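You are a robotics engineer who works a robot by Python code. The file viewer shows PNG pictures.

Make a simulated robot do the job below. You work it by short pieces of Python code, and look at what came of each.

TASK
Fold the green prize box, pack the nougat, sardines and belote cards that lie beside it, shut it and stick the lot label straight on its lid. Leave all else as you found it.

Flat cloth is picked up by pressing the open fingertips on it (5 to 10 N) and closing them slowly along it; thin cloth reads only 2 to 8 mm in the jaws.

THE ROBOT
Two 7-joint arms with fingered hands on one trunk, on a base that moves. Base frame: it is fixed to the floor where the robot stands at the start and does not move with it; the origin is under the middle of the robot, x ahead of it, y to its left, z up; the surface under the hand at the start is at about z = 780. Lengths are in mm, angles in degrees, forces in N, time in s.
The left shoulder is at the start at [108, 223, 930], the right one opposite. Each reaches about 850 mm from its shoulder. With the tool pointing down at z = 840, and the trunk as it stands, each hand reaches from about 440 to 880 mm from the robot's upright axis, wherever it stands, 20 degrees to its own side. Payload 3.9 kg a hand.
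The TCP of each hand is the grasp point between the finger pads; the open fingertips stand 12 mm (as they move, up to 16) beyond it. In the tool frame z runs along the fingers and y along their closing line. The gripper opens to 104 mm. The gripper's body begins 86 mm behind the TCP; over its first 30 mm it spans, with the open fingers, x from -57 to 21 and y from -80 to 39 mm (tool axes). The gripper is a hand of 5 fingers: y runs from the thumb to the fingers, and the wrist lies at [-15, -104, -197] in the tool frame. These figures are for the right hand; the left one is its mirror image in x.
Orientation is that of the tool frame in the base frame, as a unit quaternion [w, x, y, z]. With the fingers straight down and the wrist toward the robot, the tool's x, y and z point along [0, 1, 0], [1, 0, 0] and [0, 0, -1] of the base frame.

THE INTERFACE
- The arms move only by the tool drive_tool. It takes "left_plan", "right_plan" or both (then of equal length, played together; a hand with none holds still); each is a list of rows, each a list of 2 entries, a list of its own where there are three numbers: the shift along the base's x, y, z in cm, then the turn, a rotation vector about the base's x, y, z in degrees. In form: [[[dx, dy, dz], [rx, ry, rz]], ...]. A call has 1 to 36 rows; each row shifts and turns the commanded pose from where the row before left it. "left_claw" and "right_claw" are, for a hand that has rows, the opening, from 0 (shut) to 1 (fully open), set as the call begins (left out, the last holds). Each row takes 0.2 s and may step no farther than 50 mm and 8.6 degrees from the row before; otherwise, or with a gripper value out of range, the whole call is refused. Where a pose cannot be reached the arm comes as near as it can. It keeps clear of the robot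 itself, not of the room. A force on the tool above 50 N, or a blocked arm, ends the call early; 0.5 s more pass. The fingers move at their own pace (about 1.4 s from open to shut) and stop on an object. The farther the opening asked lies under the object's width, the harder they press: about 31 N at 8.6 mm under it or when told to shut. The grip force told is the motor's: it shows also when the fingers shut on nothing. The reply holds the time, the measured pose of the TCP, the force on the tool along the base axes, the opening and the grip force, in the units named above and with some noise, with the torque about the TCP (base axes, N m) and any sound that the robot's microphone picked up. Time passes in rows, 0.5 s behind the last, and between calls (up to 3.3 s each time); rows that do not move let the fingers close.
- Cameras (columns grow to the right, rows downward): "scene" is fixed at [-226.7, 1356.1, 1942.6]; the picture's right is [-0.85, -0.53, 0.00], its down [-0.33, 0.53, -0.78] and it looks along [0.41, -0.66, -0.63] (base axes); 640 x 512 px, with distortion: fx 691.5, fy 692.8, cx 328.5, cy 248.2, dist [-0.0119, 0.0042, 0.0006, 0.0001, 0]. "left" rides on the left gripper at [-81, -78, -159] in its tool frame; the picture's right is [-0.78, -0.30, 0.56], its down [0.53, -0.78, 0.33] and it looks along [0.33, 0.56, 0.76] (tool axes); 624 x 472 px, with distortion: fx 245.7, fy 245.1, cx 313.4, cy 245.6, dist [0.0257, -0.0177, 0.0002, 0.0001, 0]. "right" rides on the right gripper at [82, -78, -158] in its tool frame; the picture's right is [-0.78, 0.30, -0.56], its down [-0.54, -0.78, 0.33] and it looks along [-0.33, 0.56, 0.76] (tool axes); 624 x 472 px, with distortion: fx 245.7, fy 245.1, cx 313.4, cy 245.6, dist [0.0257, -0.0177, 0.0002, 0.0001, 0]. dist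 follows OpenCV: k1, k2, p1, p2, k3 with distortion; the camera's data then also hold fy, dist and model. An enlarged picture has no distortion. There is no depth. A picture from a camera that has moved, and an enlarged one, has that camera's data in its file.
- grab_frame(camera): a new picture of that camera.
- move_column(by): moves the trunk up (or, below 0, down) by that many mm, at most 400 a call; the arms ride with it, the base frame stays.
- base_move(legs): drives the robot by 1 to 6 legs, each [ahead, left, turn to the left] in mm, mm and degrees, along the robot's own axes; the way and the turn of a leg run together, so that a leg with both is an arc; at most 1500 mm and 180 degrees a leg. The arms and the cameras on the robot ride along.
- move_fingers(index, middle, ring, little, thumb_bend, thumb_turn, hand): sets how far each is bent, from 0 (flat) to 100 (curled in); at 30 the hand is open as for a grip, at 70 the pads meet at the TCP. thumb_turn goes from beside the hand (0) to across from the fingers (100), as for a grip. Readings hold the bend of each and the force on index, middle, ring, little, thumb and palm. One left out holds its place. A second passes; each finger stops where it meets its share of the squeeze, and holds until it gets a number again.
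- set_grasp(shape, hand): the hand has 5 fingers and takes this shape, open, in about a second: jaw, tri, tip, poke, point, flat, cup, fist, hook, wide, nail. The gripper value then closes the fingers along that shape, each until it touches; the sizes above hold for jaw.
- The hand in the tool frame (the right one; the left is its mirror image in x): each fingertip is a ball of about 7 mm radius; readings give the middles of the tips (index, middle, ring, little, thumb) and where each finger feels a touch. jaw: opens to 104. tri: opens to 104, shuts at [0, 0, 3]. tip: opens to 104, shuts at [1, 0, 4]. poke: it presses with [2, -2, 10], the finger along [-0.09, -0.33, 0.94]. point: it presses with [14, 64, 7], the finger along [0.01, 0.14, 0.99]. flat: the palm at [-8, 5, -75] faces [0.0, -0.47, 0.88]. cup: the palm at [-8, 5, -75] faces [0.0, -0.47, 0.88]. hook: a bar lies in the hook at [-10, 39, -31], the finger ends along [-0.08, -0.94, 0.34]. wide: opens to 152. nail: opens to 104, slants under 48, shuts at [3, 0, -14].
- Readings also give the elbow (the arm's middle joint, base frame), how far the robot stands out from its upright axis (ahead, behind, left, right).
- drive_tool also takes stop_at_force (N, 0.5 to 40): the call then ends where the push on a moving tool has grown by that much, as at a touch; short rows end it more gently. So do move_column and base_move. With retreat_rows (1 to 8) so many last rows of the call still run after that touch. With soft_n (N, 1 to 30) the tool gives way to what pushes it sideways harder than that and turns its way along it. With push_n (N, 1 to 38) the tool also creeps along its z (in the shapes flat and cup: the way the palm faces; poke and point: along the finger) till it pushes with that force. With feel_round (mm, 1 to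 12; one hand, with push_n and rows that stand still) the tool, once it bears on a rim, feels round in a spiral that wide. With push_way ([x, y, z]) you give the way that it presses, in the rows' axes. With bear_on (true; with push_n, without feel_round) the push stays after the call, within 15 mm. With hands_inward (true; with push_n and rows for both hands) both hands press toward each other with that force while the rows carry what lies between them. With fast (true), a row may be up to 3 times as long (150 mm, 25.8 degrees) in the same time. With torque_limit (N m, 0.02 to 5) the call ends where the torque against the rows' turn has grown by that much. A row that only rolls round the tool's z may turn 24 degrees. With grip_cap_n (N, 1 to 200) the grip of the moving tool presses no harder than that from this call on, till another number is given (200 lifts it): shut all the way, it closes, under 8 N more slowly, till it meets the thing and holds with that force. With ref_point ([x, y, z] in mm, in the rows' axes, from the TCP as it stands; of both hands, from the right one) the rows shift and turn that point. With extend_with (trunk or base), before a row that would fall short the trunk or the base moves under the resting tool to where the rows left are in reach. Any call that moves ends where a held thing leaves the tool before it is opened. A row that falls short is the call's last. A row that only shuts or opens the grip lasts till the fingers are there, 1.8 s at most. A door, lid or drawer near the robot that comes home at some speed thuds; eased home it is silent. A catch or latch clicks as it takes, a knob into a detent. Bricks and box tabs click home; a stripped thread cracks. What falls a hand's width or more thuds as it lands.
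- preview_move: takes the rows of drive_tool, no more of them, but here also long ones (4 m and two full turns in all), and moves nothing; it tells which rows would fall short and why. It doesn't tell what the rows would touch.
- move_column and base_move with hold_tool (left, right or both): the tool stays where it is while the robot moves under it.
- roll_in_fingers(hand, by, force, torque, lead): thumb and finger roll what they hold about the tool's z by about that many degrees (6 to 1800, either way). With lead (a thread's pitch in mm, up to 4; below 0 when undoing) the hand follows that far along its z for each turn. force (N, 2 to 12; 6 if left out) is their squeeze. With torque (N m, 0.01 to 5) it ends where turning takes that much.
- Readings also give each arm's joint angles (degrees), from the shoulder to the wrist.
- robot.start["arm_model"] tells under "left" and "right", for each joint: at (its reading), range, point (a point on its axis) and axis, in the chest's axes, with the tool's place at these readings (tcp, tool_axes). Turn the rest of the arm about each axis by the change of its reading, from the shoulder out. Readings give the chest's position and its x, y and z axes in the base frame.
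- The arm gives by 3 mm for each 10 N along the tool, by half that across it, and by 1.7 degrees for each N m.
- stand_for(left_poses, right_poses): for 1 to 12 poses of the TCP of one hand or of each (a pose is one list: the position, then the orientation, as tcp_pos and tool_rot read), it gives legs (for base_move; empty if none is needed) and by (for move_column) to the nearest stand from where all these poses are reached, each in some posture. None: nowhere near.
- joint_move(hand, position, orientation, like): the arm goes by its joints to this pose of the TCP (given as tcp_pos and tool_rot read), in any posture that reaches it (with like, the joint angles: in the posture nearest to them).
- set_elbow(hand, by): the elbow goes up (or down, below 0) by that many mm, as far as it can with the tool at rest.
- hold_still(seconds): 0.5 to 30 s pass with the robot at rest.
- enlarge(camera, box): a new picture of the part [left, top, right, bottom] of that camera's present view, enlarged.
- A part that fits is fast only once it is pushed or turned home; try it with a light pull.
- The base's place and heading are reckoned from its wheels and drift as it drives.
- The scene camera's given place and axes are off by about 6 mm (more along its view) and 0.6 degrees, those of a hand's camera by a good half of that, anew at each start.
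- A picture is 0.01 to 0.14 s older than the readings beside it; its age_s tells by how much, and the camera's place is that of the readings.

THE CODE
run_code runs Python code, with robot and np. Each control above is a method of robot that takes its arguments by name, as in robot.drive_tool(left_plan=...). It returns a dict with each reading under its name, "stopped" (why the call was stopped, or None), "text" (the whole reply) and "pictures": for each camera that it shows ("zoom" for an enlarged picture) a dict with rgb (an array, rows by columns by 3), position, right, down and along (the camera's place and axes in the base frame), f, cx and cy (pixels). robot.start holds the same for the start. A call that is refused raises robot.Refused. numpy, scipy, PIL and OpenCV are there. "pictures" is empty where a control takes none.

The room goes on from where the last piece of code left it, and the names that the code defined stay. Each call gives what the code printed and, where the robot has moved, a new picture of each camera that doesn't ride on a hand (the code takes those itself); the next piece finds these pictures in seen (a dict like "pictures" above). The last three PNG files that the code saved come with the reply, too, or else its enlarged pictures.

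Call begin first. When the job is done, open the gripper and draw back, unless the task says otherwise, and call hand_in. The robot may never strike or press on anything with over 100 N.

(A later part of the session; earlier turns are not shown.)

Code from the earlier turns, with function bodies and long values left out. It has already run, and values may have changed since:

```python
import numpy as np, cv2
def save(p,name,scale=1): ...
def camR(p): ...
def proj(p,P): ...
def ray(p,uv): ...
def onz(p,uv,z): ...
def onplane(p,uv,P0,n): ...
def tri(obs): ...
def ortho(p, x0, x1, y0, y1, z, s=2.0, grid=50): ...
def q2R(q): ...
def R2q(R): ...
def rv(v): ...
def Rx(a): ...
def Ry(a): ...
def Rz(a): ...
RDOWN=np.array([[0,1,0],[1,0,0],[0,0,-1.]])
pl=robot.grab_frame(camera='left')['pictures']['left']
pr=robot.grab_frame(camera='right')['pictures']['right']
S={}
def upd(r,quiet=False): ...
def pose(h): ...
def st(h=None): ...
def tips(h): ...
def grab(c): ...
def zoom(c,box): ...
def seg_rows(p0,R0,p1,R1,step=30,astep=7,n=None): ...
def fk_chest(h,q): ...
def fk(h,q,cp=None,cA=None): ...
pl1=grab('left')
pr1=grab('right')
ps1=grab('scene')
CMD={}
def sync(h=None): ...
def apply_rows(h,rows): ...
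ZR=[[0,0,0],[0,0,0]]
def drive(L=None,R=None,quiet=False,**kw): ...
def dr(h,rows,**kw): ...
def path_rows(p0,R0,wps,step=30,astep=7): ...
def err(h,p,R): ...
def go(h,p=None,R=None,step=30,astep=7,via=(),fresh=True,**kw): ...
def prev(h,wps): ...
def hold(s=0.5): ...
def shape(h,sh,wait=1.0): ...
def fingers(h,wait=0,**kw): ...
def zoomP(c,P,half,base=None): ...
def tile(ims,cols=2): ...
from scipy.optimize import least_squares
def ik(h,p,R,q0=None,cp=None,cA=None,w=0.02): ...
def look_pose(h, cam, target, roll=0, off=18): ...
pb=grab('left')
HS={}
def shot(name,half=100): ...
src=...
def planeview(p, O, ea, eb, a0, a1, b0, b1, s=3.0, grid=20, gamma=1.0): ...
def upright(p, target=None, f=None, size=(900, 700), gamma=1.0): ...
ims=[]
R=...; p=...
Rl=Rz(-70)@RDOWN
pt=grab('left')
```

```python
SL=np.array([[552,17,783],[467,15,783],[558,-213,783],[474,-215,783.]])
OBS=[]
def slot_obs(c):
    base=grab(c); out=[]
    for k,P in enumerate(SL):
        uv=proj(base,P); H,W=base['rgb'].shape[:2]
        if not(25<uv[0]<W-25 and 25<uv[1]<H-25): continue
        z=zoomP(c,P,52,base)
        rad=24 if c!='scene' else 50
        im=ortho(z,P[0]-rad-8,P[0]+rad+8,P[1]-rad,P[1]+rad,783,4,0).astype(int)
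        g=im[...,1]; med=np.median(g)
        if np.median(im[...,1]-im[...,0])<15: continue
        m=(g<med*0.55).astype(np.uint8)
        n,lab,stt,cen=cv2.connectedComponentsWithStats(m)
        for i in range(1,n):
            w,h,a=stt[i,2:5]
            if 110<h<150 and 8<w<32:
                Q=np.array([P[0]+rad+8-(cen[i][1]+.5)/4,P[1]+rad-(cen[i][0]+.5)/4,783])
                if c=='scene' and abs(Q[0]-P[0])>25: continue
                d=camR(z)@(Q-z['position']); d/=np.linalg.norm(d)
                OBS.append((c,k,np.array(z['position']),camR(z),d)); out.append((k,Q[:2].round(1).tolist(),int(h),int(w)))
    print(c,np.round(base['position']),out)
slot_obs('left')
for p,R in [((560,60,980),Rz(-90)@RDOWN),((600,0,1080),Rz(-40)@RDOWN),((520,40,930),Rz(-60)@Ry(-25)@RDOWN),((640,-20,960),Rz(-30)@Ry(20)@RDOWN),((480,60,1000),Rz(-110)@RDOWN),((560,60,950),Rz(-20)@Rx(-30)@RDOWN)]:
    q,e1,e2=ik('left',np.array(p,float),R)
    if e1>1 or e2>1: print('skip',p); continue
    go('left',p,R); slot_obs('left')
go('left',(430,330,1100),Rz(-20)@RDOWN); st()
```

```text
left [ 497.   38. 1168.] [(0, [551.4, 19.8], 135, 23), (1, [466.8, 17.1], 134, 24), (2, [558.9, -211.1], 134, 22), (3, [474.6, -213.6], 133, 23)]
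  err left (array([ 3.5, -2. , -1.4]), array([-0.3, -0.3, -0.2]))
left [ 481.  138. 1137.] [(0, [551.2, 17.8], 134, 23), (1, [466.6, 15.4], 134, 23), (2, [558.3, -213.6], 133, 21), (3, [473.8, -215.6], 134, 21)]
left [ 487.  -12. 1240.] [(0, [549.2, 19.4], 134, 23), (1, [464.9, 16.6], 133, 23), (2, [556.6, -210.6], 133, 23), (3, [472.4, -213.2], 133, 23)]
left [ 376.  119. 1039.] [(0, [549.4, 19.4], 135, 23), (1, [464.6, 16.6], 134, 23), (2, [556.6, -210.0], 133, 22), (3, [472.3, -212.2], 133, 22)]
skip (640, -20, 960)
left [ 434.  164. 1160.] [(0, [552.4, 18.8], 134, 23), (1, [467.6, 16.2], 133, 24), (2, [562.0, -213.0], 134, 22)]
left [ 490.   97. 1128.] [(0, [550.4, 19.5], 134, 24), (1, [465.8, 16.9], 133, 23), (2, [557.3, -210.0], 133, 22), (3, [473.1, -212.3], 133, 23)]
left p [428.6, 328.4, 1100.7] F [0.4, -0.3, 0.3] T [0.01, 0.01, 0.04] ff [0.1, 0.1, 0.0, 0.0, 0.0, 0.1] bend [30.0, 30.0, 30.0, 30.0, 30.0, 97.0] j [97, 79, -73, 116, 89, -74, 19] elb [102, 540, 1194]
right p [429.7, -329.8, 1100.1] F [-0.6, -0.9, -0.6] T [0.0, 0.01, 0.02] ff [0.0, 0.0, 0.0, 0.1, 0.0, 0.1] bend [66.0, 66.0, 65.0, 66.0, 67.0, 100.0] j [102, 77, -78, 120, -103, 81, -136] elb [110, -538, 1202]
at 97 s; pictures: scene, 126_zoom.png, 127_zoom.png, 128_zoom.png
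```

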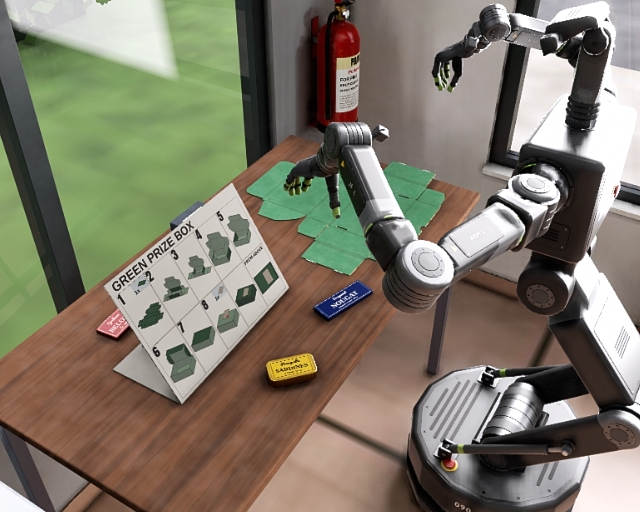

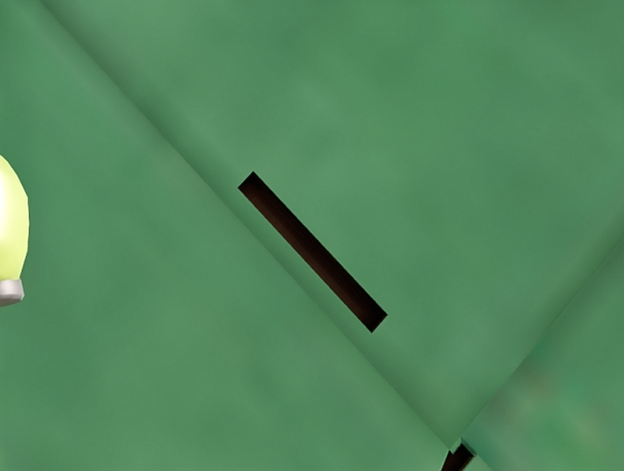

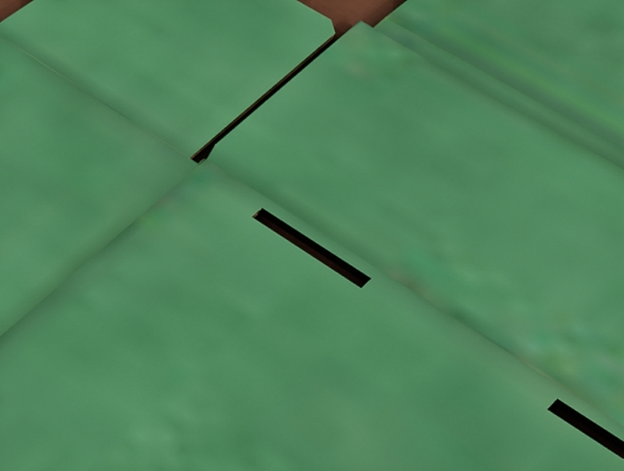

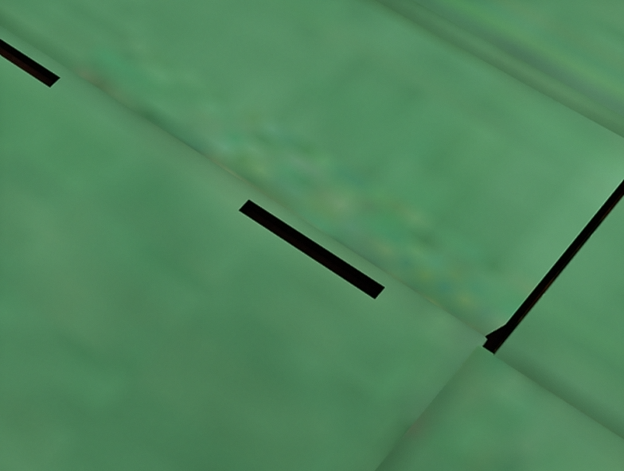

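```python
slot_obs('scene')
for p,R in [((560,-200,1000),Rz(20)@RDOWN),((560,-260,980),Rz(80)@RDOWN),((600,-200,1080),Rz(40)@RDOWN),((520,-240,930),Rz(60)@Ry(-25)@RDOWN),((640,-180,960),Rz(30)@Ry(20)@RDOWN),((480,-260,1000),Rz(100)@RDOWN),((560,-260,950),Rz(20)@Rx(30)@RDOWN),((500,-150,980),RDOWN)]:
    q,e1,e2=ik('right',np.array(p,float),R)
    if e1>1 or e2>1: print('skip',p); continue
    go('right',p,R); slot_obs('right')
st()
```

```text
scene [-227. 1356. 1943.] [(0, [555.2, 33.9], 133, 23), (3, [478.2, -194.1], 131, 21)]
  err right (array([ 2.9, -1.8, -1.8]), array([0. , 0.3, 0.2]))
right [ 462. -151. 1159.] [(0, [550.6, 14.1], 132, 22), (1, [466.7, 11.8], 133, 22), (2, [557.2, -215.3], 132, 22), (3, [473.1, -217.7], 132, 22)]
skip (560, -260, 980)
skip (600, -200, 1080)
>> right hand out of reach, approached as far as the arm can: row 4 (row 4: joint 7 at its end (1 is at the shoulder); short by 12.0 mm and 7.0 degrees)
  err right (array([21.2, 20.4, 40.4]), array([ -9.7,  10.9, -23.5]))
right [ 411. -218. 1114.] [(0, [552.4, 14.1], 132, 21), (1, [468.6, 11.9], 132, 21), (2, [558.8, -214.9], 132, 22), (3, [475.1, -217.4], 132, 23)]
skip (640, -180, 960)
skip (480, -260, 1000)
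skip (560, -260, 950)
right [ 421.  -66. 1139.] [(0, [548.1, 14.2], 132, 22), (1, [464.4, 11.8], 132, 22), (2, [554.7, -214.6], 132, 21), (3, [470.9, -217.1], 132, 22)]
left p [429.3, 328.5, 1099.3] F [0.0, 0.4, -0.4] T [0.04, 0.0, -0.02] ff [0.1, 0.1, 0.1, 0.0, 0.0, 0.0] bend [30.0, 30.0, 30.0, 30.0, 30.0, 97.0] j [97, 79, -72, 116, 89, -75, 19] elb [102, 542, 1193]
right p [500.3, -148.9, 980.1] F [-1.5, -0.1, -0.2] T [-0.03, 0.0, -0.02] ff [0.0, 0.0, 0.0, 0.1, 0.0, 0.0] bend [66.0, 66.0, 65.0, 66.0, 67.0, 100.0] j [110, 42, -112, 114, -120, 66, -98] elb [270, -426, 1251]
at 103 s; pictures: scene, 151_zoom.png, 152_zoom.png, 153_zoom.png
```

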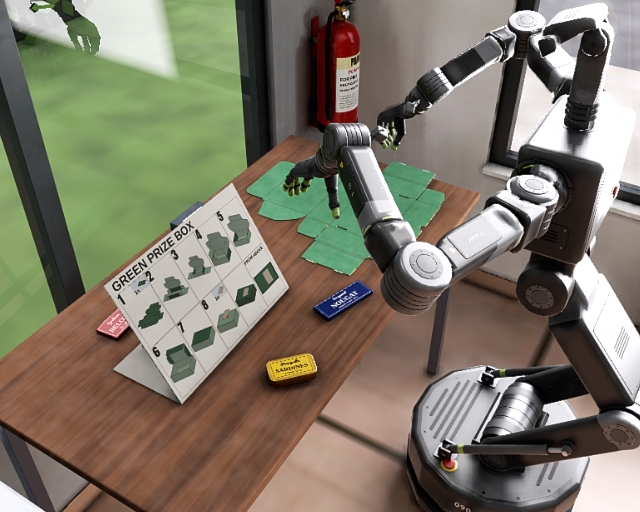

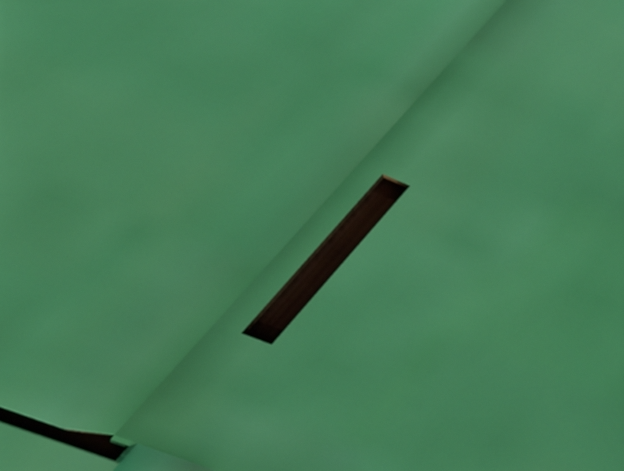

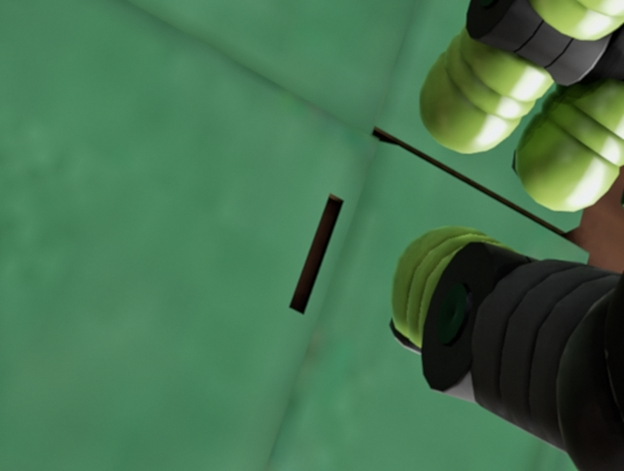

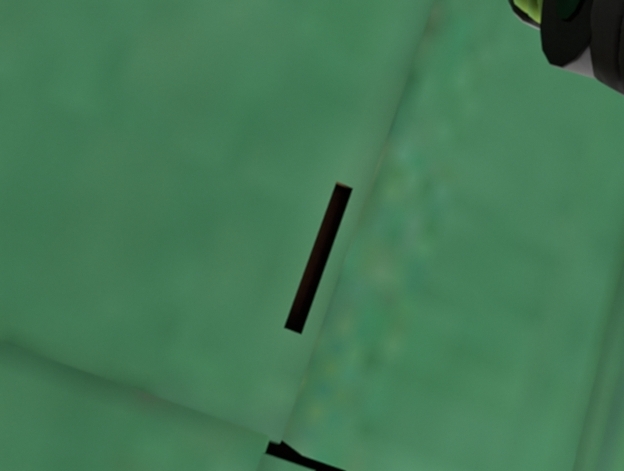

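```python
def fitcal(zfix=None):
    def unpack(x): return {'left':x[0:6],'right':x[6:12],'scene':x[12:18]},np.c_[x[18:26].reshape(4,2),np.full(4,x[26])]
    def f(x):
        cal,P=unpack(x); res=[]
        for c,k,o,R,d in OBS:
            o2=o+R.T@cal[c][3:]; w=R.T@rv(cal[c][:3])@d
            res+=list(np.cross(P[k]-o2,w)/0.8)
        res+=list(x[0:3]/0.35)+list(x[3:6]/3)+list(x[6:9]/0.35)+list(x[9:12]/3)+list(x[12:15]/0.6)+list(x[15:18]/6)
        if zfix: res.append((x[26]-zfix)/0.2)
        return np.array(res)
    s=least_squares(f,np.r_[np.zeros(18),SL[:,:2].ravel(),783.]); cal,P=unpack(s.x)
    print({k:v.round(2) for k,v in cal.items()},P.round(1),np.sqrt(np.mean(f(s.x)[:3*len(OBS)]**2))*0.8)
    return cal,P
cal,P=fitcal()
for name,q0 in [('A',[80,30,-80,90,-110,70,-100]),('B',[80,30,-80,90,70,-70,80])]:
    for yaw in [-45,0,45,90,120]:
        for pit in [-30,0,30]:
            q,e1,e2=ik('right',np.array([500,-180,820.]),Rz(yaw)@Ry(pit)@RDOWN,q0)
            print(name,yaw,pit,q.round().astype(int),round(e1),round(e2),fk('right',q)[2][3].round())
save(np.zeros((8,8,3)),'n.png')
```

```text
{'left': array([ 0.16,  0.27, -0.05,  0.02,  1.09,  4.69]), 'right': array([ 0.15, -0.01, -0.11, -3.23, -2.65,  0.59]), 'scene': array([ 0.17,  0.33, -0.17,  1.27, -0.32,  0.19])} [[ 550.5   17.9  782.5]
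 [ 466.8   15.4  782.5]
 [ 557.6 -210.6  782.5]
 [ 473.8 -213.1  782.5]] 0.42790307533189575
A -45 -30 [  74   21 -113   97 -162  111  -48] 0 0 [ 312. -324. 1075.]
A -45 0 [  73   33  -94   99 -142   94  -64] 0 0 [ 288. -383. 1086.]
A -45 30 [  74   37  -87   84 -110   81  -87] 0 0 [ 279. -402. 1096.]
A 0 -30 [ 101   22 -145  112 -162   74  -46] 14 14 [ 325. -331. 1213.]
A 0 0 [  71   46  -93  106 -146   63 -105] 0 0 [ 242. -445. 1092.]
A 0 30 [  76   35  -89   80 -107   75 -133] 0 0 [ 287. -393. 1101.]
A 45 -30 [  57   60  -88   98 -151   -3 -142] 0 0 [ 167. -495. 1075.]
A 45 0 [  90   48 -118   96 -101   25 -170] 0 0 [ 250. -453. 1164.]
A 45 30 [  93   30 -117   82  -90   56 -170] 5 4 [ 310. -372. 1175.]
A 90 -30 [  86   36 -136   58 -162  -65 -128] 0 0 [ 289. -402. 1138.]
A 90 0 [  99   36 -145   78 -162  -35 -129] 15 16 [ 290. -405. 1195.]
A 90 30 [ 109   22 -145  101 -112   31 -170] 22 22 [ 318. -332. 1254.]
A 120 -30 [  73   12 -145    7 -162 -109 -131] 6 3 [ 317. -280. 1057.]
A 120 0 [  72   12 -145    4 -162 -103 -130] 22 24 [ 316. -277. 1054.]
A 120 30 [ 107   25 -145  108 -139   31 -170] 33 33 [ 314. -349. 1240.]
B -45 -30 [  70   23 -108   97   13 -112  128] 0 0 [ 304. -330. 1059.]
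B -45 0 [ 73  33 -94  98  38 -94 116] 0 0 [ 288. -383. 1086.]
B -45 30 [ 74  37 -87  84  70 -81  93] 0 0 [ 279. -402. 1096.]
B 0 -30 [ 57  49 -95 113 -18 -66 101] 0 0 [ 204. -457. 1047.]
B 0 0 [ 71  46 -93 106  34 -63  75] 0 0 [ 242. -445. 1092.]
B 0 30 [ 76  35 -89  80  73 -75  47] 0 0 [ 287. -394. 1101.]
B 45 -30 [ 57  60 -88  98  29   3  38] 0 0 [ 167. -495. 1075.]
B 45 0 [ 70  51 -89  96  73 -38   3] 0 0 [ 224. -464. 1098.]
B 45 30 [ 76  33 -88  77  78 -73   0] 0 0 [ 293. -382. 1100.]
B 90 -30 [  81   39 -123   58    6   64   58] 0 0 [ 277. -415. 1120.]
B 90 0 [ 58  39 -62  74  98 -71 -67] 0 0 [ 242. -415. 1038.]
B 90 30 [ 75  31 -88  77  82 -76 -44] 0 0 [ 296. -375. 1096.]
B 120 -30 [  72   13 -131    7    4  108   50] 6 3 [ 317. -281. 1059.]
B 120 0 [ 63  29 -62  57  99 -91 -98] 0 0 [ 281. -365. 1044.]
B 120 30 [ 75  31 -88  79  84 -79 -73] 0 0 [ 296. -375. 1096.]
at 103 s; pictures: n.png
```

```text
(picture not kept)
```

```python
src = r'''
def fixcam(c,p):
    p=dict(p); R=camR(p); p['position']=np.asarray(p['position'],float)+R.T@CAL[c][3:]
    R2=rv(CAL[c][:3]).T@R; p['right'],p['down'],p['along']=R2; return p
def grab(c): return fixcam(c,robot.grab_frame(camera=c)['pictures'][c])
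def zoom(c,box): return fixcam(c,robot.enlarge(camera=c,box=[int(b) for b in box])['pictures']['zoom'])
def jmove(h,p,R,like=None):
    kw={} if like is None else dict(like=[float(v) for v in like])
    r=upd(robot.joint_move(hand=h,position=[float(v) for v in p],orientation=R2q(R),**kw)); sync(h); return r
def nopic(): save(np.zeros((8,8,3)),'n.png')
'''
CAL=cal
open('/workdir/h6.py','w').write('CAL='+repr({k:v.tolist() for k,v in cal.items()})+'\nCAL={k:np.array(v) for k,v in CAL.items()}\n'+src); exec(src)
go('right',(480,-250,1100),Rz(20)@Ry(-20)@RDOWN); st('right')
pp,RR=np.array([500,-250,1100.]),Rz(30)@RDOWN
q,e1,e2=ik('right',pp,RR,[100,50,-100,100,70,-60,40]); print(q.round(),e1,e2)
r=jmove('right',pp,RR,q); st('right')
BO=np.array([512.2,-97.6,782.5]); BA=1.75
def bview(p,u0,u1,v0,v1,z=0,s=3,grid=20,gamma=1):
    # right = -v, up = +u ; horizontal labels are -v
    R=Rz(BA); return planeview(p,BO+[0,0,z],-R[:,1],R[:,0],-v1,-v0,u0,u1,s,grid,gamma)
go('right',(600,-220,1080),Rz(30)@RDOWN)
b=grab('right'); z=zoomP('right',BO+[110,80,0],190,b)
im=bview(z,-180,400,-130,310,s=2.6).astype(float)
save(np.clip((im-im.mean())*1.6+128,0,255),'a.png')
```

```text
right p [480.0, -251.5, 1098.4] F [-0.5, 0.2, 0.3] T [0.03, 0.0, 0.0] ff [0.1, 0.0, 0.0, 0.0, 0.1, 0.1] bend [66.0, 66.0, 65.0, 66.0, 67.0, 100.0] j [121, 75, -108, 124, -112, 45, -139] elb [117, -532, 1225]
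[108.  61. -89. 102.  93. -66.  13.] 0.0033416259519637673 0.0028225694211350145
right p [500.5, -250.0, 1099.8] F [0.4, -0.1, 0.6] T [-0.02, -0.02, -0.01] ff [0.0, 0.0, 0.1, 0.1, 0.0, 0.0] bend [66.0, 66.0, 65.0, 66.0, 67.0, 100.0] j [105, 61, -84, 103, 91, -69, 14] elb [191, -502, 1219]
at 113 s; pictures: scene, a.png
```

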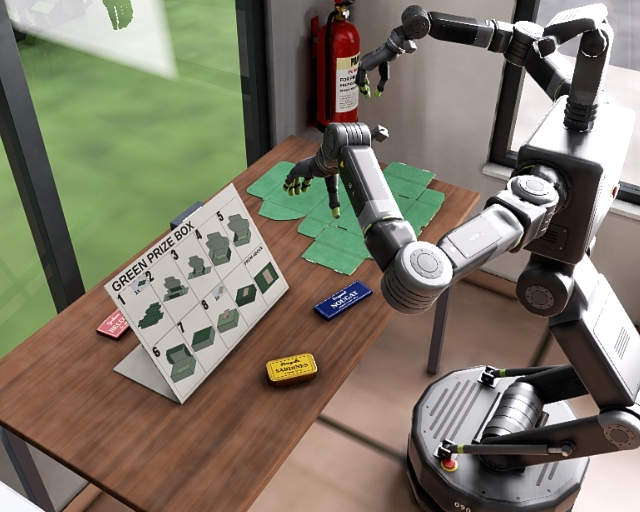

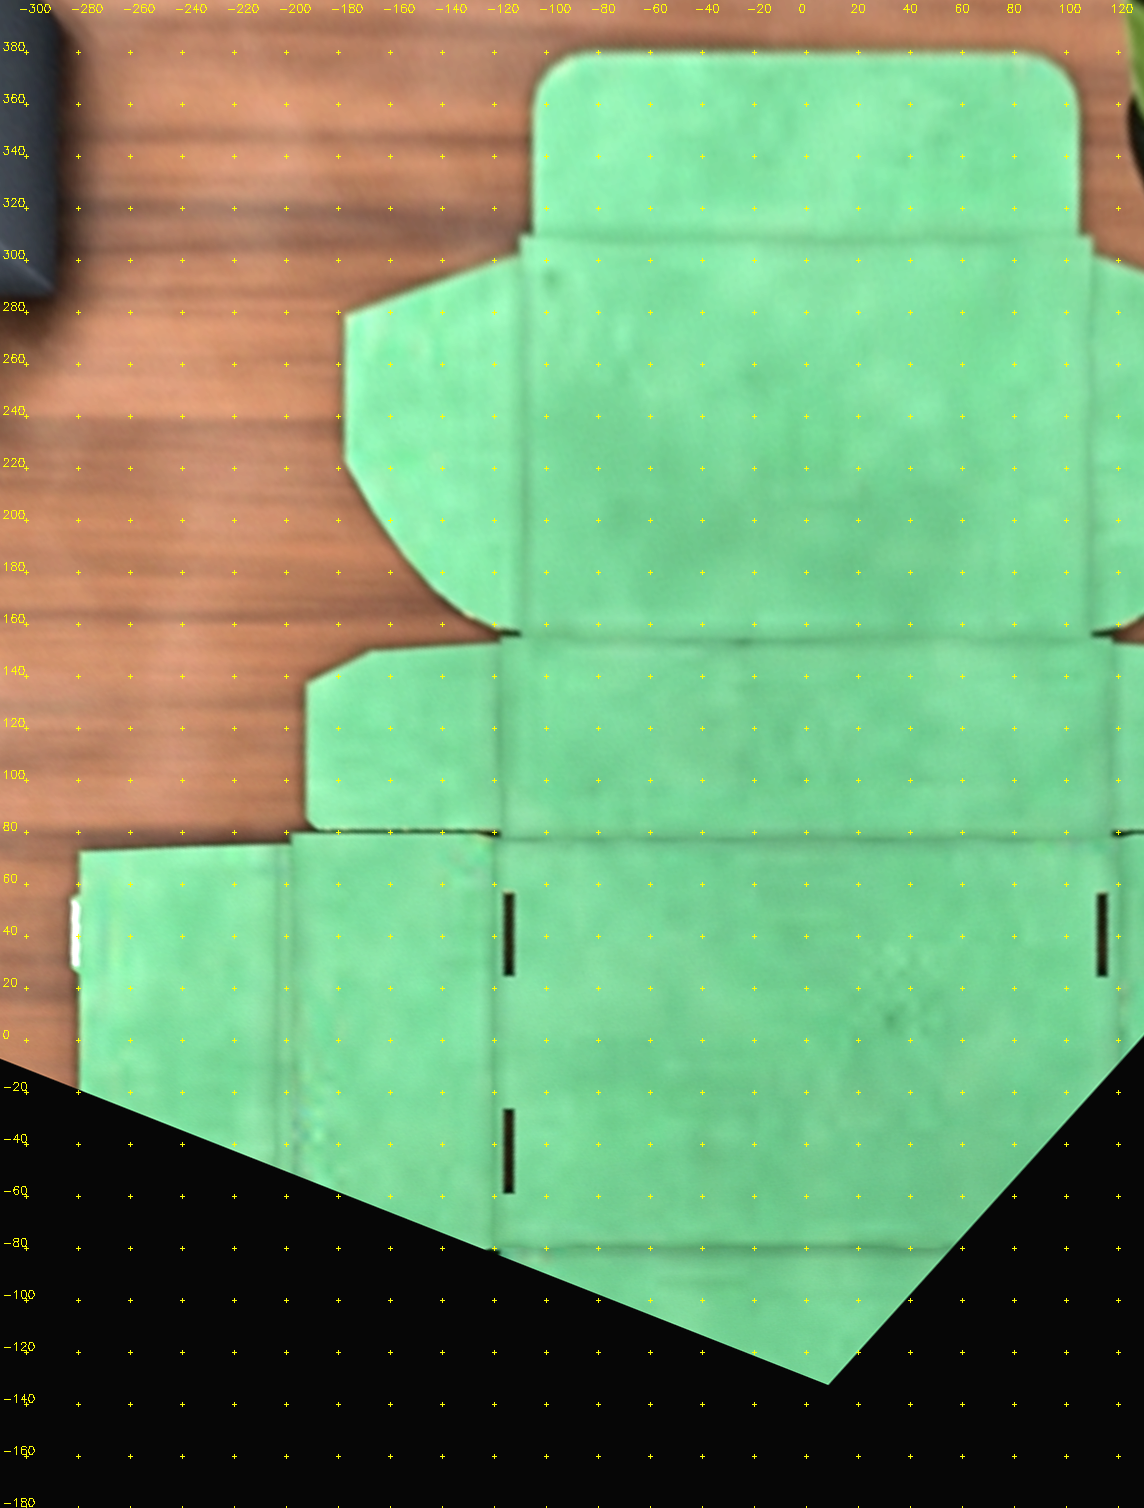

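```python
src = r'''
def T4(R=np.eye(3),t=(0,0,0)):
    T=np.eye(4); T[:3,:3]=R; T[:3,3]=t; return T
def hinge(p,ax,ang):
    R=rv(np.array(ax,float)*ang); p=np.array([p[0],p[1],-1.0]); return T4(R,p-R@p)
def mir(P): return [(u,-v) for u,v in P]
def miru(P): return [(-u,v) for u,v in P]
EAR=[(81,118),(81,188),(85,192),(138,192),(151,167),(154,118)]
DUST=[(158,110),(165,132),(190,156),(224,177),(279,177),(303,110)]
PAN={'base':(None,None,None,[(-78.5,-120.5),(-78.5,120.5),(78.5,120.5),(78.5,-120.5)]),
 'fw':('base',(-78.5,0),(0,1,0),[(-78.5,-118),(-78.5,118),(-155.5,118),(-155.5,-118)]),
 'bw':('base',(78.5,0),(0,-1,0),[(78.5,-118),(78.5,118),(155.5,118),(155.5,-118)]),
 'lid':('bw',(155.5,0),(0,-1,0),[(155.5,-110),(155.5,110),(309.5,110),(309.5,-110)]),
 'tuck':('lid',(309.5,0),(0,-1,0),[(309.5,-105),(309.5,105),(362,105),(376,99),(381.5,85),(381.5,-85),(376,-99),(362,-105)])}
for n,s in(('L',1),('R',-1)):
    m=(lambda P:P) if s==1 else mir
    PAN['eF'+n]=('fw',(0,118*s),(s,0,0),m(miru(EAR))); PAN['eB'+n]=('bw',(0,118*s),(s,0,0),m(EAR))
    PAN['d'+n]=('lid',(0,110*s),(s,0,0),m(DUST))
    PAN['s'+n]=('base',(0,120.5*s),(s,0,0),m([(-80,120.5),(-80,197.5),(80,197.5),(80,120.5)]))
    PAN['p'+n]=('s'+n,(0,197.5*s),(s,0,0),m([(-76,197.5),(-76,203.5),(76,203.5),(76,197.5)]))
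    PAN['i'+n]=('p'+n,(0,203.5*s),(s,0,0),m([(-76,203.5),(-73,279.5),(73,279.5),(76,203.5)]))
ANG={k:0. for k in PAN}
def panT(k,A=None,O=None,a=None):
    A=ANG if A is None else A
    if k=='base': return T4(Rz(BA if a is None else a),BO if O is None else O)
    par,p,ax,_=PAN[k]; return panT(par,A,O,a)@hinge(p,ax,A[k])
def pp(k,u,v,w=0,**kw):
    A=dict(ANG); A.update(kw); return (panT(k,A)@np.array([u,v,w,1.]))[:3]
def B(u,v,w=0): return BO+Rz(BA)@np.array([u,v,w],float)
def toB(P): return (np.asarray(P)-BO)@Rz(BA)
def RB(yaw=0,pit=0,roll=0): return Rz(BA+yaw)@Ry(pit)@Rx(roll)@RDOWN
def overlay(p,keys=None,**kw):
    im=np.ascontiguousarray(np.asarray(p['rgb']).astype(np.uint8)).copy()
    for k in keys or PAN:
        P=np.array([pp(k,u,v,**kw) for u,v in PAN[k][3]])
        for i in range(len(P)):
            uv=proj(p,np.linspace(P[i],P[(i+1)%len(P)],12))
            for q in uv:
                if np.isfinite(q).all() and abs(q).max()<5000: cv2.circle(im,(int(round(q[0])),int(round(q[1]))),1,(255,0,255),-1)
    return im
def fitang(k,uvb,p,px,lo=-60,hi=200):
    A=np.arange(lo,hi,0.25); P=np.array([pp(k if isinstance(k,str) else k[1],*uvb,**{(k if isinstance(k,str) else k[0]):a}) for a in A])
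    e=np.linalg.norm(proj(p,P)-np.array(px),axis=1); i=np.nanargmin(e); return A[i],round(e[i],1)
def tcp_for(h,P,R,i=None,off=None):
    off=np.array(S[h+'_fingertips'][i]) if off is None else np.asarray(off,float)
    return np.asarray(P,float)-R@off
def touch(h,d,f=2,step=2,**kw):
    sync(h); p,R=CMD[h]; return dr(h,seg_rows(p,R,p+np.asarray(d,float),R,step),stop_at_force=f,**kw)
'''
open('/workdir/h7.py','w').write(src); exec(src)
go('right',(420,-330,1000),RDOWN)
dr('left',[ZR]*6,claw=0.6)
go('left',B(30,55,120),RB(-90,0,0)); 
go('left',B(30,55,25),RB(-90,0,0)); st('left')
r=touch('left',(0,0,-25),2); st('left'); print(tips('left').round(1)); print(r['text'][-900:])
```

```text
err left (array([ 2.7,  1.7, -0.3]), array([ 0.1,  0.3, -0. ]))
left p [540.5, -41.6, 805.4] F [0.7, -0.1, 0.1] T [0.02, 0.0, 0.01] ff [0.0, 0.0, 0.0, 0.0, 0.0, 0.0] bend [46.0, 46.0, 46.0, 46.0, 46.0, 99.0] j [69, 10, -80, 54, 98, -57, -55] elb [322, 259, 1054]
STOPPED: stopped in row 9 (left hand): the force on the tool changed by as much as was asked; the commanded pose now lies on the row's line, as far along as the tool got
left p [540.8, -42.3, 795.9] F [0.0, 0.0, 1.2] T [-0.03, -0.04, 0.01] ff [0.5, 0.4, 0.0, 0.1, 0.0, 0.0] bend [46.0, 46.0, 46.0, 46.0, 46.0, 99.0] j [68, 9, -79, 52, 98, -56, -57] elb [320, 253, 1051]
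[[534.9 -80.3 791.4]
 [553.1 -80.1 791.8]
 [569.5 -80.3 795.5]
 [585.4 -81.3 808.9]
 [539.6  -3.7 793. ]]
 0.5]
right_wrist_torque: [-0.02, 0.02, -0.02]
right_opening: 9.3
right_grip_force: 0.0
right_shape: jaw
right_bend: [66.0, 66.0, 65.0, 66.0, 67.0, 100.0]
right_finger forces: [0.0, 0.0, 0.0, 0.0, 0.0, 0.0]
right_fingertips: [[5.5, 12.3, 3.7], [-11.8, 11.8, 4.8], [-27.9, 12.9, 0.8], [-43.0, 15.0, -11.9], [-0.5, -13.2, 3.1]]
right_joint angles: [97.0, 81.6, -91.3, 126.8, 64.8, -66.9, 50.4]
right_elbow: [87.4, -545.7, 1185.3]
left joints allow a turn about the tool's z of: [20.0, -160.0]
trunk travel left (down, up): [-295.0, 97.0]
robot x, y, heading: [1.5, -4.0, 0.0]
stands out: [604.0, 370.0, 326.0, 614.0]
chest position: [-18.1, -1.5, 1179.5]
chest axes: [[0.9993, 0.0001, -0.0363], [0.0, 1.0, 0.0017], [0.0363, -0.0017, 0.9993]]
stopped in row 9 (left hand): the force on the tool changed by as much as was asked; the commanded pose now lies on the row's line, as far along as the tool got
at 125 s; pictures: scene
```

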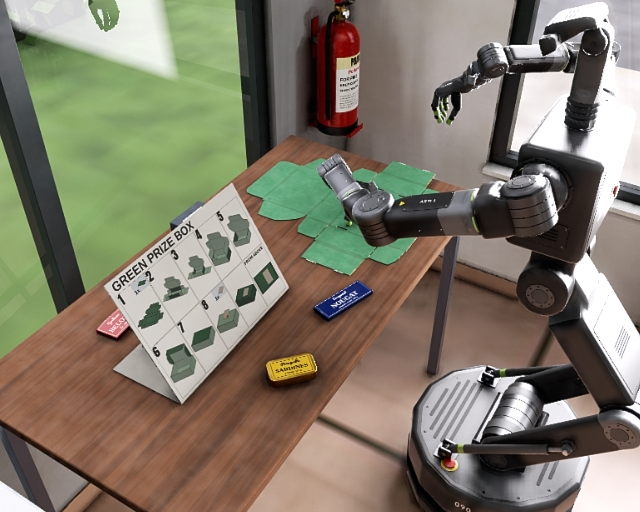

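```python
def Fm(h,n=4):
    r=dr(h,[ZR]*n); 
    ks=[k for k in r if 'mean' in k]
    return {k:r[k] for k in ks}
r=dr('left',[[[0,0,-0.15],[0,0,0]]]*2+[ZR]*4); st('left'); print([k for k in r.keys()])
shape('right','nail'); dr('right',[ZR]*6,claw=0.38); print(S['right_fingertips'],S['right_bend'])
fingers('right',index=0,wait=1.0); print(S['right_fingertips'],S['right_bend'])
```

```text
left p [540.6, -42.4, 795.9] F [-0.3, 0.6, 6.2] T [-0.02, -0.03, 0.02] ff [0.0, 3.3, 0.0, 0.1, 2.4, 0.0] bend [46.0, 46.0, 46.0, 46.0, 46.0, 99.0] j [68, 9, -79, 53, 98, -56, -57] elb [319, 257, 1049]
['stopped', 'text', 'time_s', 'left_tcp_pos', 'left_tool_rot', 'left_wrist_force', 'left_mean force', 'left_wrist_torque', 'left_opening', 'left_grip_force', 'left_shape', 'left_bend', 'left_finger forces', 'left_fingertips', 'left_touch', 'left_joint angles', 'left_elbow', 'right_tcp_pos', 'right_tool_rot', 'right_wrist_force', 'right_mean force', 'right_wrist_torque', 'right_opening', 'right_grip_force', 'right_shape', 'right_bend', 'right_finger forces', 'right_fingertips', 'right_joint angles', 'right_elbow', "left joints allow a turn about the tool's z of", 'trunk travel left (down, up)', 'robot x, y, heading', 'stands out', 'chest position', 'chest axes', 'pictures']
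[[2.8, 26.8, -14.9], [-9.6, -3.8, -46.5], [-23.7, -6.4, -54.4], [-37.2, -8.1, -62.1], [0.7, -27.2, -14.8]] [64.0, 93.0, 95.0, 96.0, 44.0, 100.0]
[[10.4, 84.1, -16.3], [-9.6, -3.8, -46.5], [-23.7, -6.4, -54.4], [-37.2, -8.1, -62.1], [1.4, -27.7, -14.9]] [12.0, 93.0, 95.0, 96.0, 44.0, 100.0]
at 135 s; pictures: scene
```

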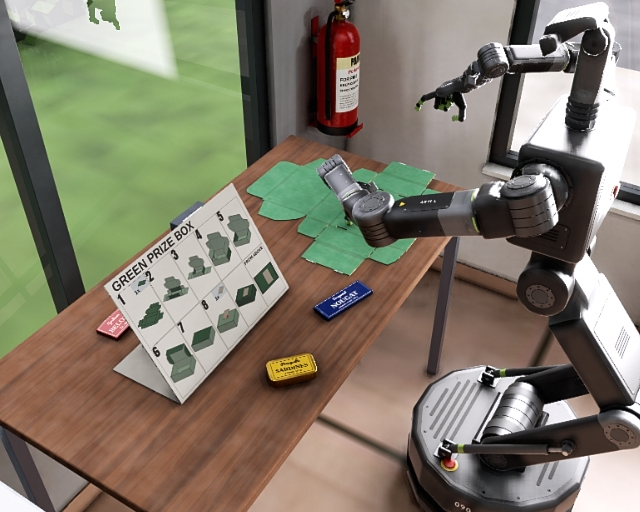

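```python
r=dr('left',[[[0,0,-0.1],[0,0,0]]]*2+[ZR]*4); print(r['left_mean force'],r['left_touch'])
fingers('right',index=100,wait=1.5); print(S['right_fingertips'],S['right_bend'],S['right_finger forces'])
R=RB(0,0,0); p=tcp_for('right',B(-178,-70,22),R,4)
print(prev('right',[(p+[0,0,80],R),(p,R)]))
go('right',p,R,via=[(p+[0,0,80],R)]); st()
r=touch('right',(0,0,-25),2); st('right'); print(toB(tips('right')).round(1), r.get('right_touch'))
b=grab('right'); bl=grab('left')
save(tile([upright(zoomP('right',tips('right')[4],70,b),size=(700,560)),upright(bl,size=(700,560))]),'a.png')
```

```text
[-0.78, 1.42, 7.5] [[-10.2, 36.3, 11.6], [7.4, 35.8, 12.4], None, None, [-3.6, -41.0, 11.7]]
[[5.9, -11.5, -8.7], [-9.6, -3.8, -46.5], [-23.7, -6.4, -54.4], [-37.2, -8.1, -62.1], [0.8, -28.7, -14.6]] [78.0, 93.0, 95.0, 96.0, 44.0, 100.0] [0.0, 0.0, 0.0, 0.0, 0.1, 0.0]
every row is in reach
right fingertips at the last pose, as now bent (base frame): [[355.0, -169.0, 800.0], [362.0, -183.0, 838.0], [360.0, -199.0, 846.0], [359.0, -211.0, 853.0], [338.0, -174.0, 806.0]]
  err right (array([ 1.5, -1.5,  2.7]), array([-0.2,  0.2, -0.3]))
left p [538.7, -42.3, 794.6] F [-0.8, 0.7, 7.2] T [-0.04, 0.03, -0.04] ff [3.4, 1.1, 0.0, 0.0, 2.6, 0.0] bend [48.0, 47.0, 46.0, 46.0, 50.0, 100.0] j [68, 9, -79, 52, 98, -56, -58] elb [320, 253, 1050]
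right p [366.6, -174.4, 792.6] F [-0.4, 0.7, 0.0] T [0.01, -0.01, 0.01] ff [0.0, 0.0, 0.1, 0.0, 0.0, 0.0] bend [96.0, 93.0, 95.0, 96.0, 43.0, 100.0] j [68, 53, -106, 129, 16, -72, 94] elb [212, -472, 1087]
STOPPED: stopped in row 12 (right hand): the force on the tool changed by as much as was asked; the commanded pose now lies on the row's line, as far along as the tool got
right p [366.1, -171.4, 772.2] F [-0.2, 0.6, 1.4] T [-0.02, 0.01, -0.01] ff [0.1, 0.0, 0.0, 0.0, 0.8, 0.1] bend [100.0, 93.0, 95.0, 96.0, 44.0, 100.0] j [66, 52, -107, 126, 14, -70, 95] elb [213, -470, 1079]
[[-154.6  -63.7   47.8]
 [-151.9  -78.8   36.2]
 [-154.6  -92.9   44.2]
 [-156.3 -106.4   51.9]
 [-176.9  -68.3    4.4]] [None, None, None, None, [0.5, -26.8, -7.4]]
at 145 s; pictures: scene, a.png
```

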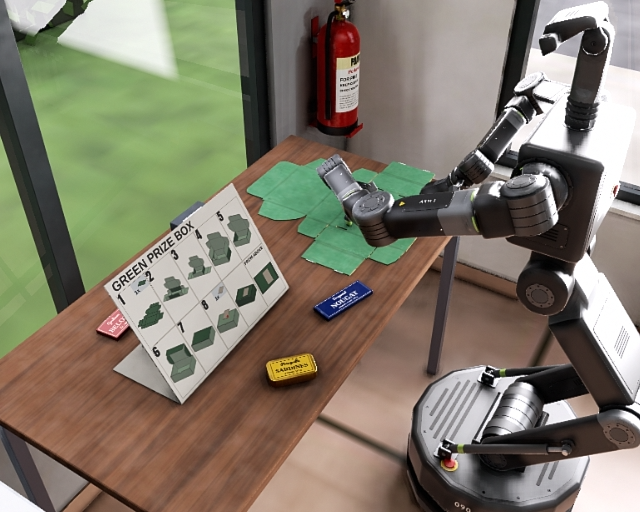

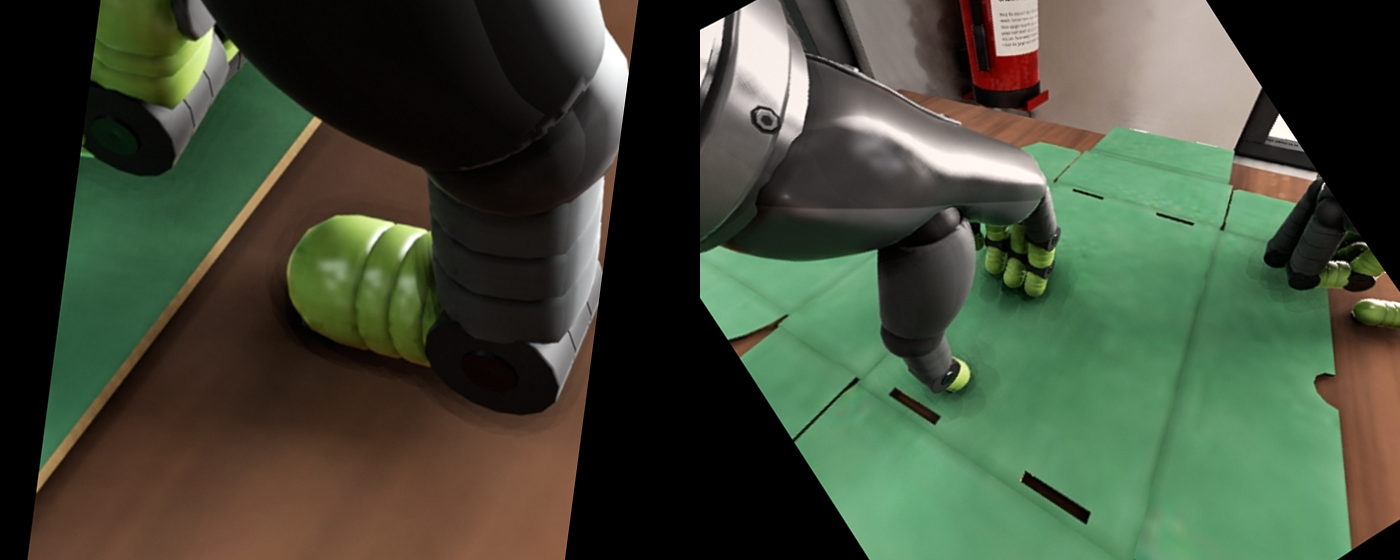

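```python
def brow(du,dv,dz,n): 
    d=Rz(BA)@np.array([du,dv,dz],float); return [[(d/n/10).tolist(),[0,0,0]] for _ in range(n)]
def rep(h,i=None):
    t=toB(tips(h)).round(1)
    print(h,'tip',t.tolist() if i is None else t[i].tolist(),'F',S[h+'_wrist_force'],'ff',S[h+'_finger forces'],'bend',S[h+'_bend'])
r=dr('right',brow(12,0,0,6)+[ZR]*2,push_n=3); rep('right',4); print(r.get('right_touch'))
for k in range(3):
    r=dr('right',brow(3,0,0,3)+[ZR]*2,push_n=3); rep('right',4); print(r.get('right_touch'),r['right_mean force'],r['left_mean force'])
b=grab('right'); bl=grab('left')
save(tile([upright(zoomP('right',tips('right')[4],70,b),size=(700,560)),upright(bl,size=(700,560))]),'a.png')
```

```text
right tip [-165.4, -70.2, 4.3] F [-0.7, 0.1, 2.1] ff [0.0, 0.0, 0.0, 0.1, 2.6, 0.0] bend [100.0, 93.0, 95.0, 96.0, 44.0, 100.0]
[None, None, None, None, [1.0, -28.7, -8.6]]
right tip [-161.1, -68.8, 5.2] F [-2.3, 0.4, 2.6] ff [0.1, 0.1, 0.0, 0.0, 3.6, 0.0] bend [100.0, 93.0, 95.0, 96.0, 43.0, 100.0]
[None, None, None, None, [1.1, -26.4, -7.6]] [-1.77, -0.3, 3.38] [0.22, 0.37, 1.13]
right tip [-160.0, -70.4, 5.1] F [-2.3, 0.2, 3.8] ff [0.0, 0.0, 0.0, 0.0, 4.1, 0.1] bend [100.0, 93.0, 95.0, 96.0, 43.0, 100.0]
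[None, None, None, None, [1.9, -24.7, -8.1]] [-2.78, -0.75, 3.2] [0.65, 0.02, 1.93]
right tip [-157.1, -70.9, 5.2] F [-2.5, -0.3, 4.0] ff [0.0, 0.0, 0.0, 0.0, 4.0, 0.0] bend [100.0, 93.0, 95.0, 96.0, 43.0, 100.0]
[None, None, None, None, [0.5, -25.5, -8.3]] [-2.03, -0.82, 3.29] [0.2, -0.06, 1.65]
at 150 s; pictures: scene, a.png
```

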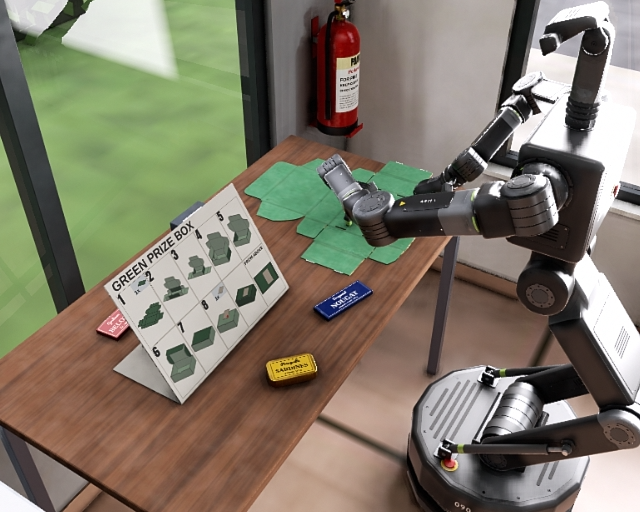

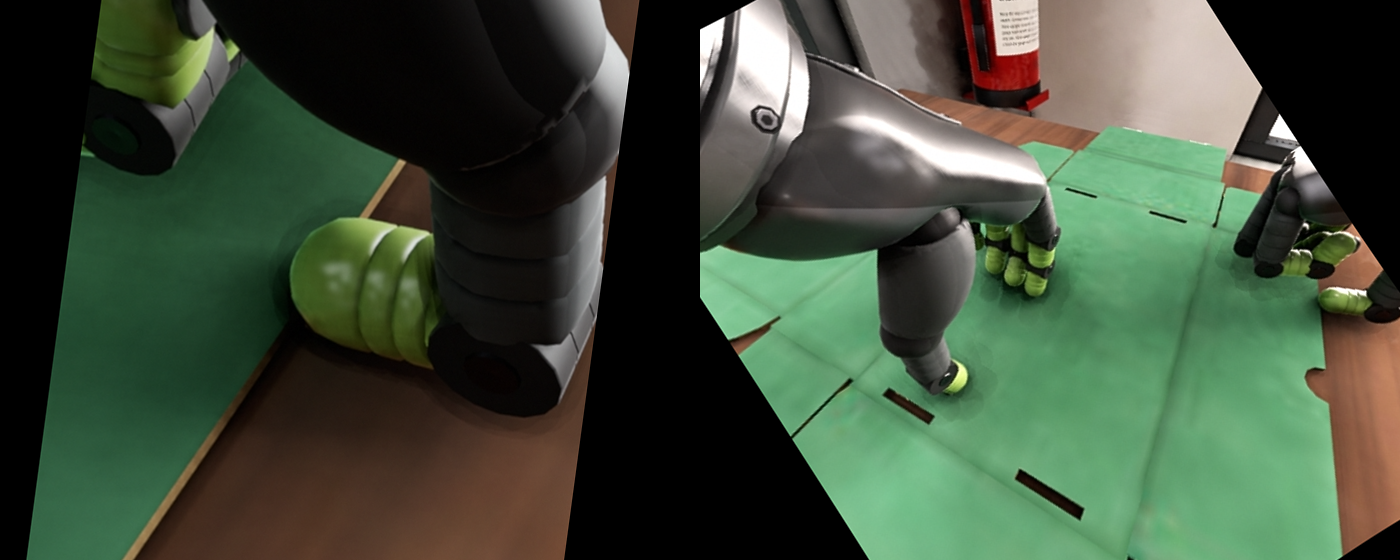

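```python
r=dr('left',[ZR]*10,push_n=10,bear_on=True); rep('left'); print(r['left_mean force'],r['left_touch'])
for k in range(3):
    r=dr('right',brow(2.5,0,0,3)+[ZR]*2,push_n=3); rep('right',4); print(r.get('right_touch'),r['right_mean force'],r['left_mean force'])
b=grab('right'); bl=grab('left')
save(tile([upright(zoomP('right',tips('right')[4],70,b),size=(700,560)),upright(bl,size=(700,560))]),'a.png')
```

```text
left tip [[24.3, 14.4, 8.4], [40.9, 14.7, 8.5], [57.4, 13.9, 12.3], [73.1, 12.6, 25.7], [29.8, 93.0, 9.3]] F [-1.1, -0.1, 9.3] ff [0.1, 4.6, 0.1, 0.0, 4.3, 0.1] bend [46.0, 46.0, 46.0, 46.0, 47.0, 100.0]
[-0.62, 0.0, 9.01] [None, [6.7, 38.2, 12.2], None, None, [-4.4, -43.8, 10.5]]
right tip [-156.0, -70.4, 4.9] F [-5.1, -1.4, 3.5] ff [0.1, 0.0, 0.1, 0.0, 5.4, 0.1] bend [100.0, 93.0, 95.0, 96.0, 43.0, 100.0]
[None, None, None, None, [-0.4, -24.3, -8.7]] [-3.86, -0.72, 2.89] [-0.28, -0.49, 10.29]
right tip [-154.4, -70.1, 5.1] F [-4.9, -1.0, 2.8] ff [0.0, 0.0, 0.0, 0.1, 6.6, 0.0] bend [100.0, 93.0, 95.0, 96.0, 42.0, 100.0]
[None, None, None, None, [-0.6, -23.9, -9.1]] [-5.04, -1.03, 3.52] [0.14, 0.15, 10.57]
right tip [-151.7, -69.9, 5.7] F [-5.1, -1.5, 3.2] ff [0.0, 0.0, 0.0, 0.0, 6.1, 0.0] bend [100.0, 93.0, 95.0, 96.0, 42.0, 100.0]
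[None, None, None, None, [-0.7, -22.7, -9.5]] [-5.53, -1.86, 2.89] [0.99, 0.99, 9.71]
at 157 s; pictures: scene, a.png
```

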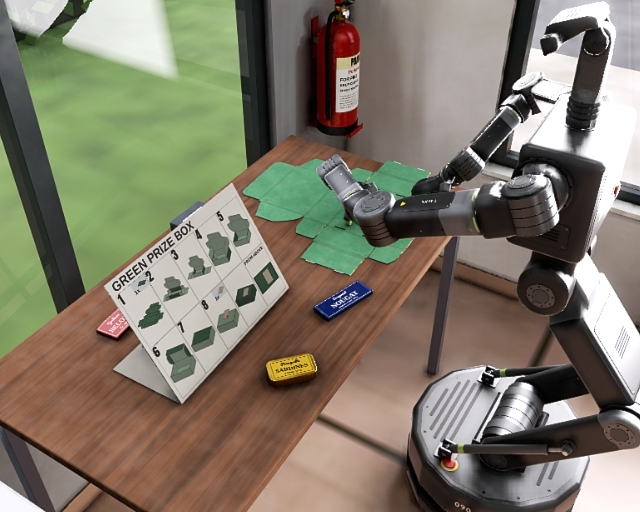

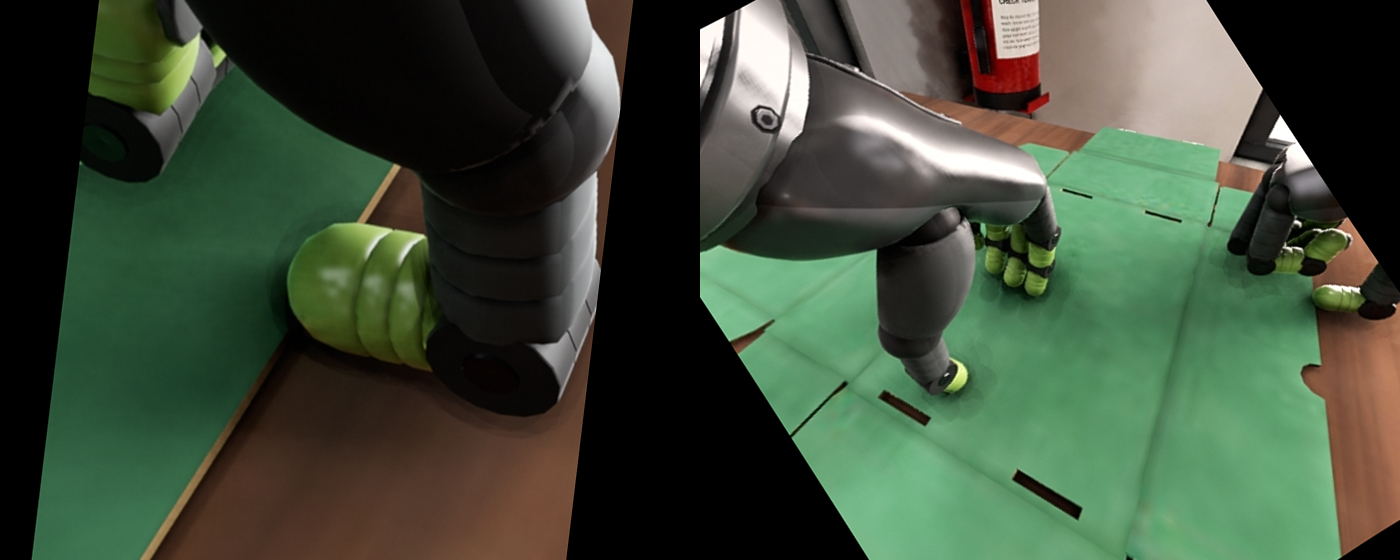

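```python
dr('right',brow(-15,0,3,3)+brow(0,0,80,4))
pbc=fixcam('left',pb); psc=fixcam('scene',ps1); prc=fixcam('right',pr); pr1c=fixcam('right',pr1)
print(tri([(pbc,(750/1.5,457/1.5)),(psc,(488,161))]))
print(tri([(prc,(620/1.5,672/1.5)),(pr1c,(548/1.5,648/1.5)),(psc,(488,161))]))
print('ext foot',tri([(pbc,(597/1.5,570/1.5)),(psc,(363,124))]))
print('table corners',onz(pr1c,(372/1.5,703/1.5),780),onz(psc,(481,196),780),onz(psc,(292,136),780))
z=zoom('scene',[400,0,640,260]); save(z,'a.png',1.3)
```

```text
(array([ 420.53034596, -819.77286624,  605.76644376]), [4.456668105192512, 4.456668105192656])
(array([ 440.38151668, -876.78348036,  570.72588379]), [4.152354011911779, 1.9767134541477134, 5.0214630521234005])
ext foot (array([ 922.8581176, -778.0638297,  626.7536903]), [9.059393803839411, 9.059393803839335])
table corners [ 296.27510552 -359.58651856  780.        ] [ 281.50609427 -343.87818982  780.        ] [ 960.58135067 -339.56985227  780.        ]
at 159 s; pictures: scene, a.png
```

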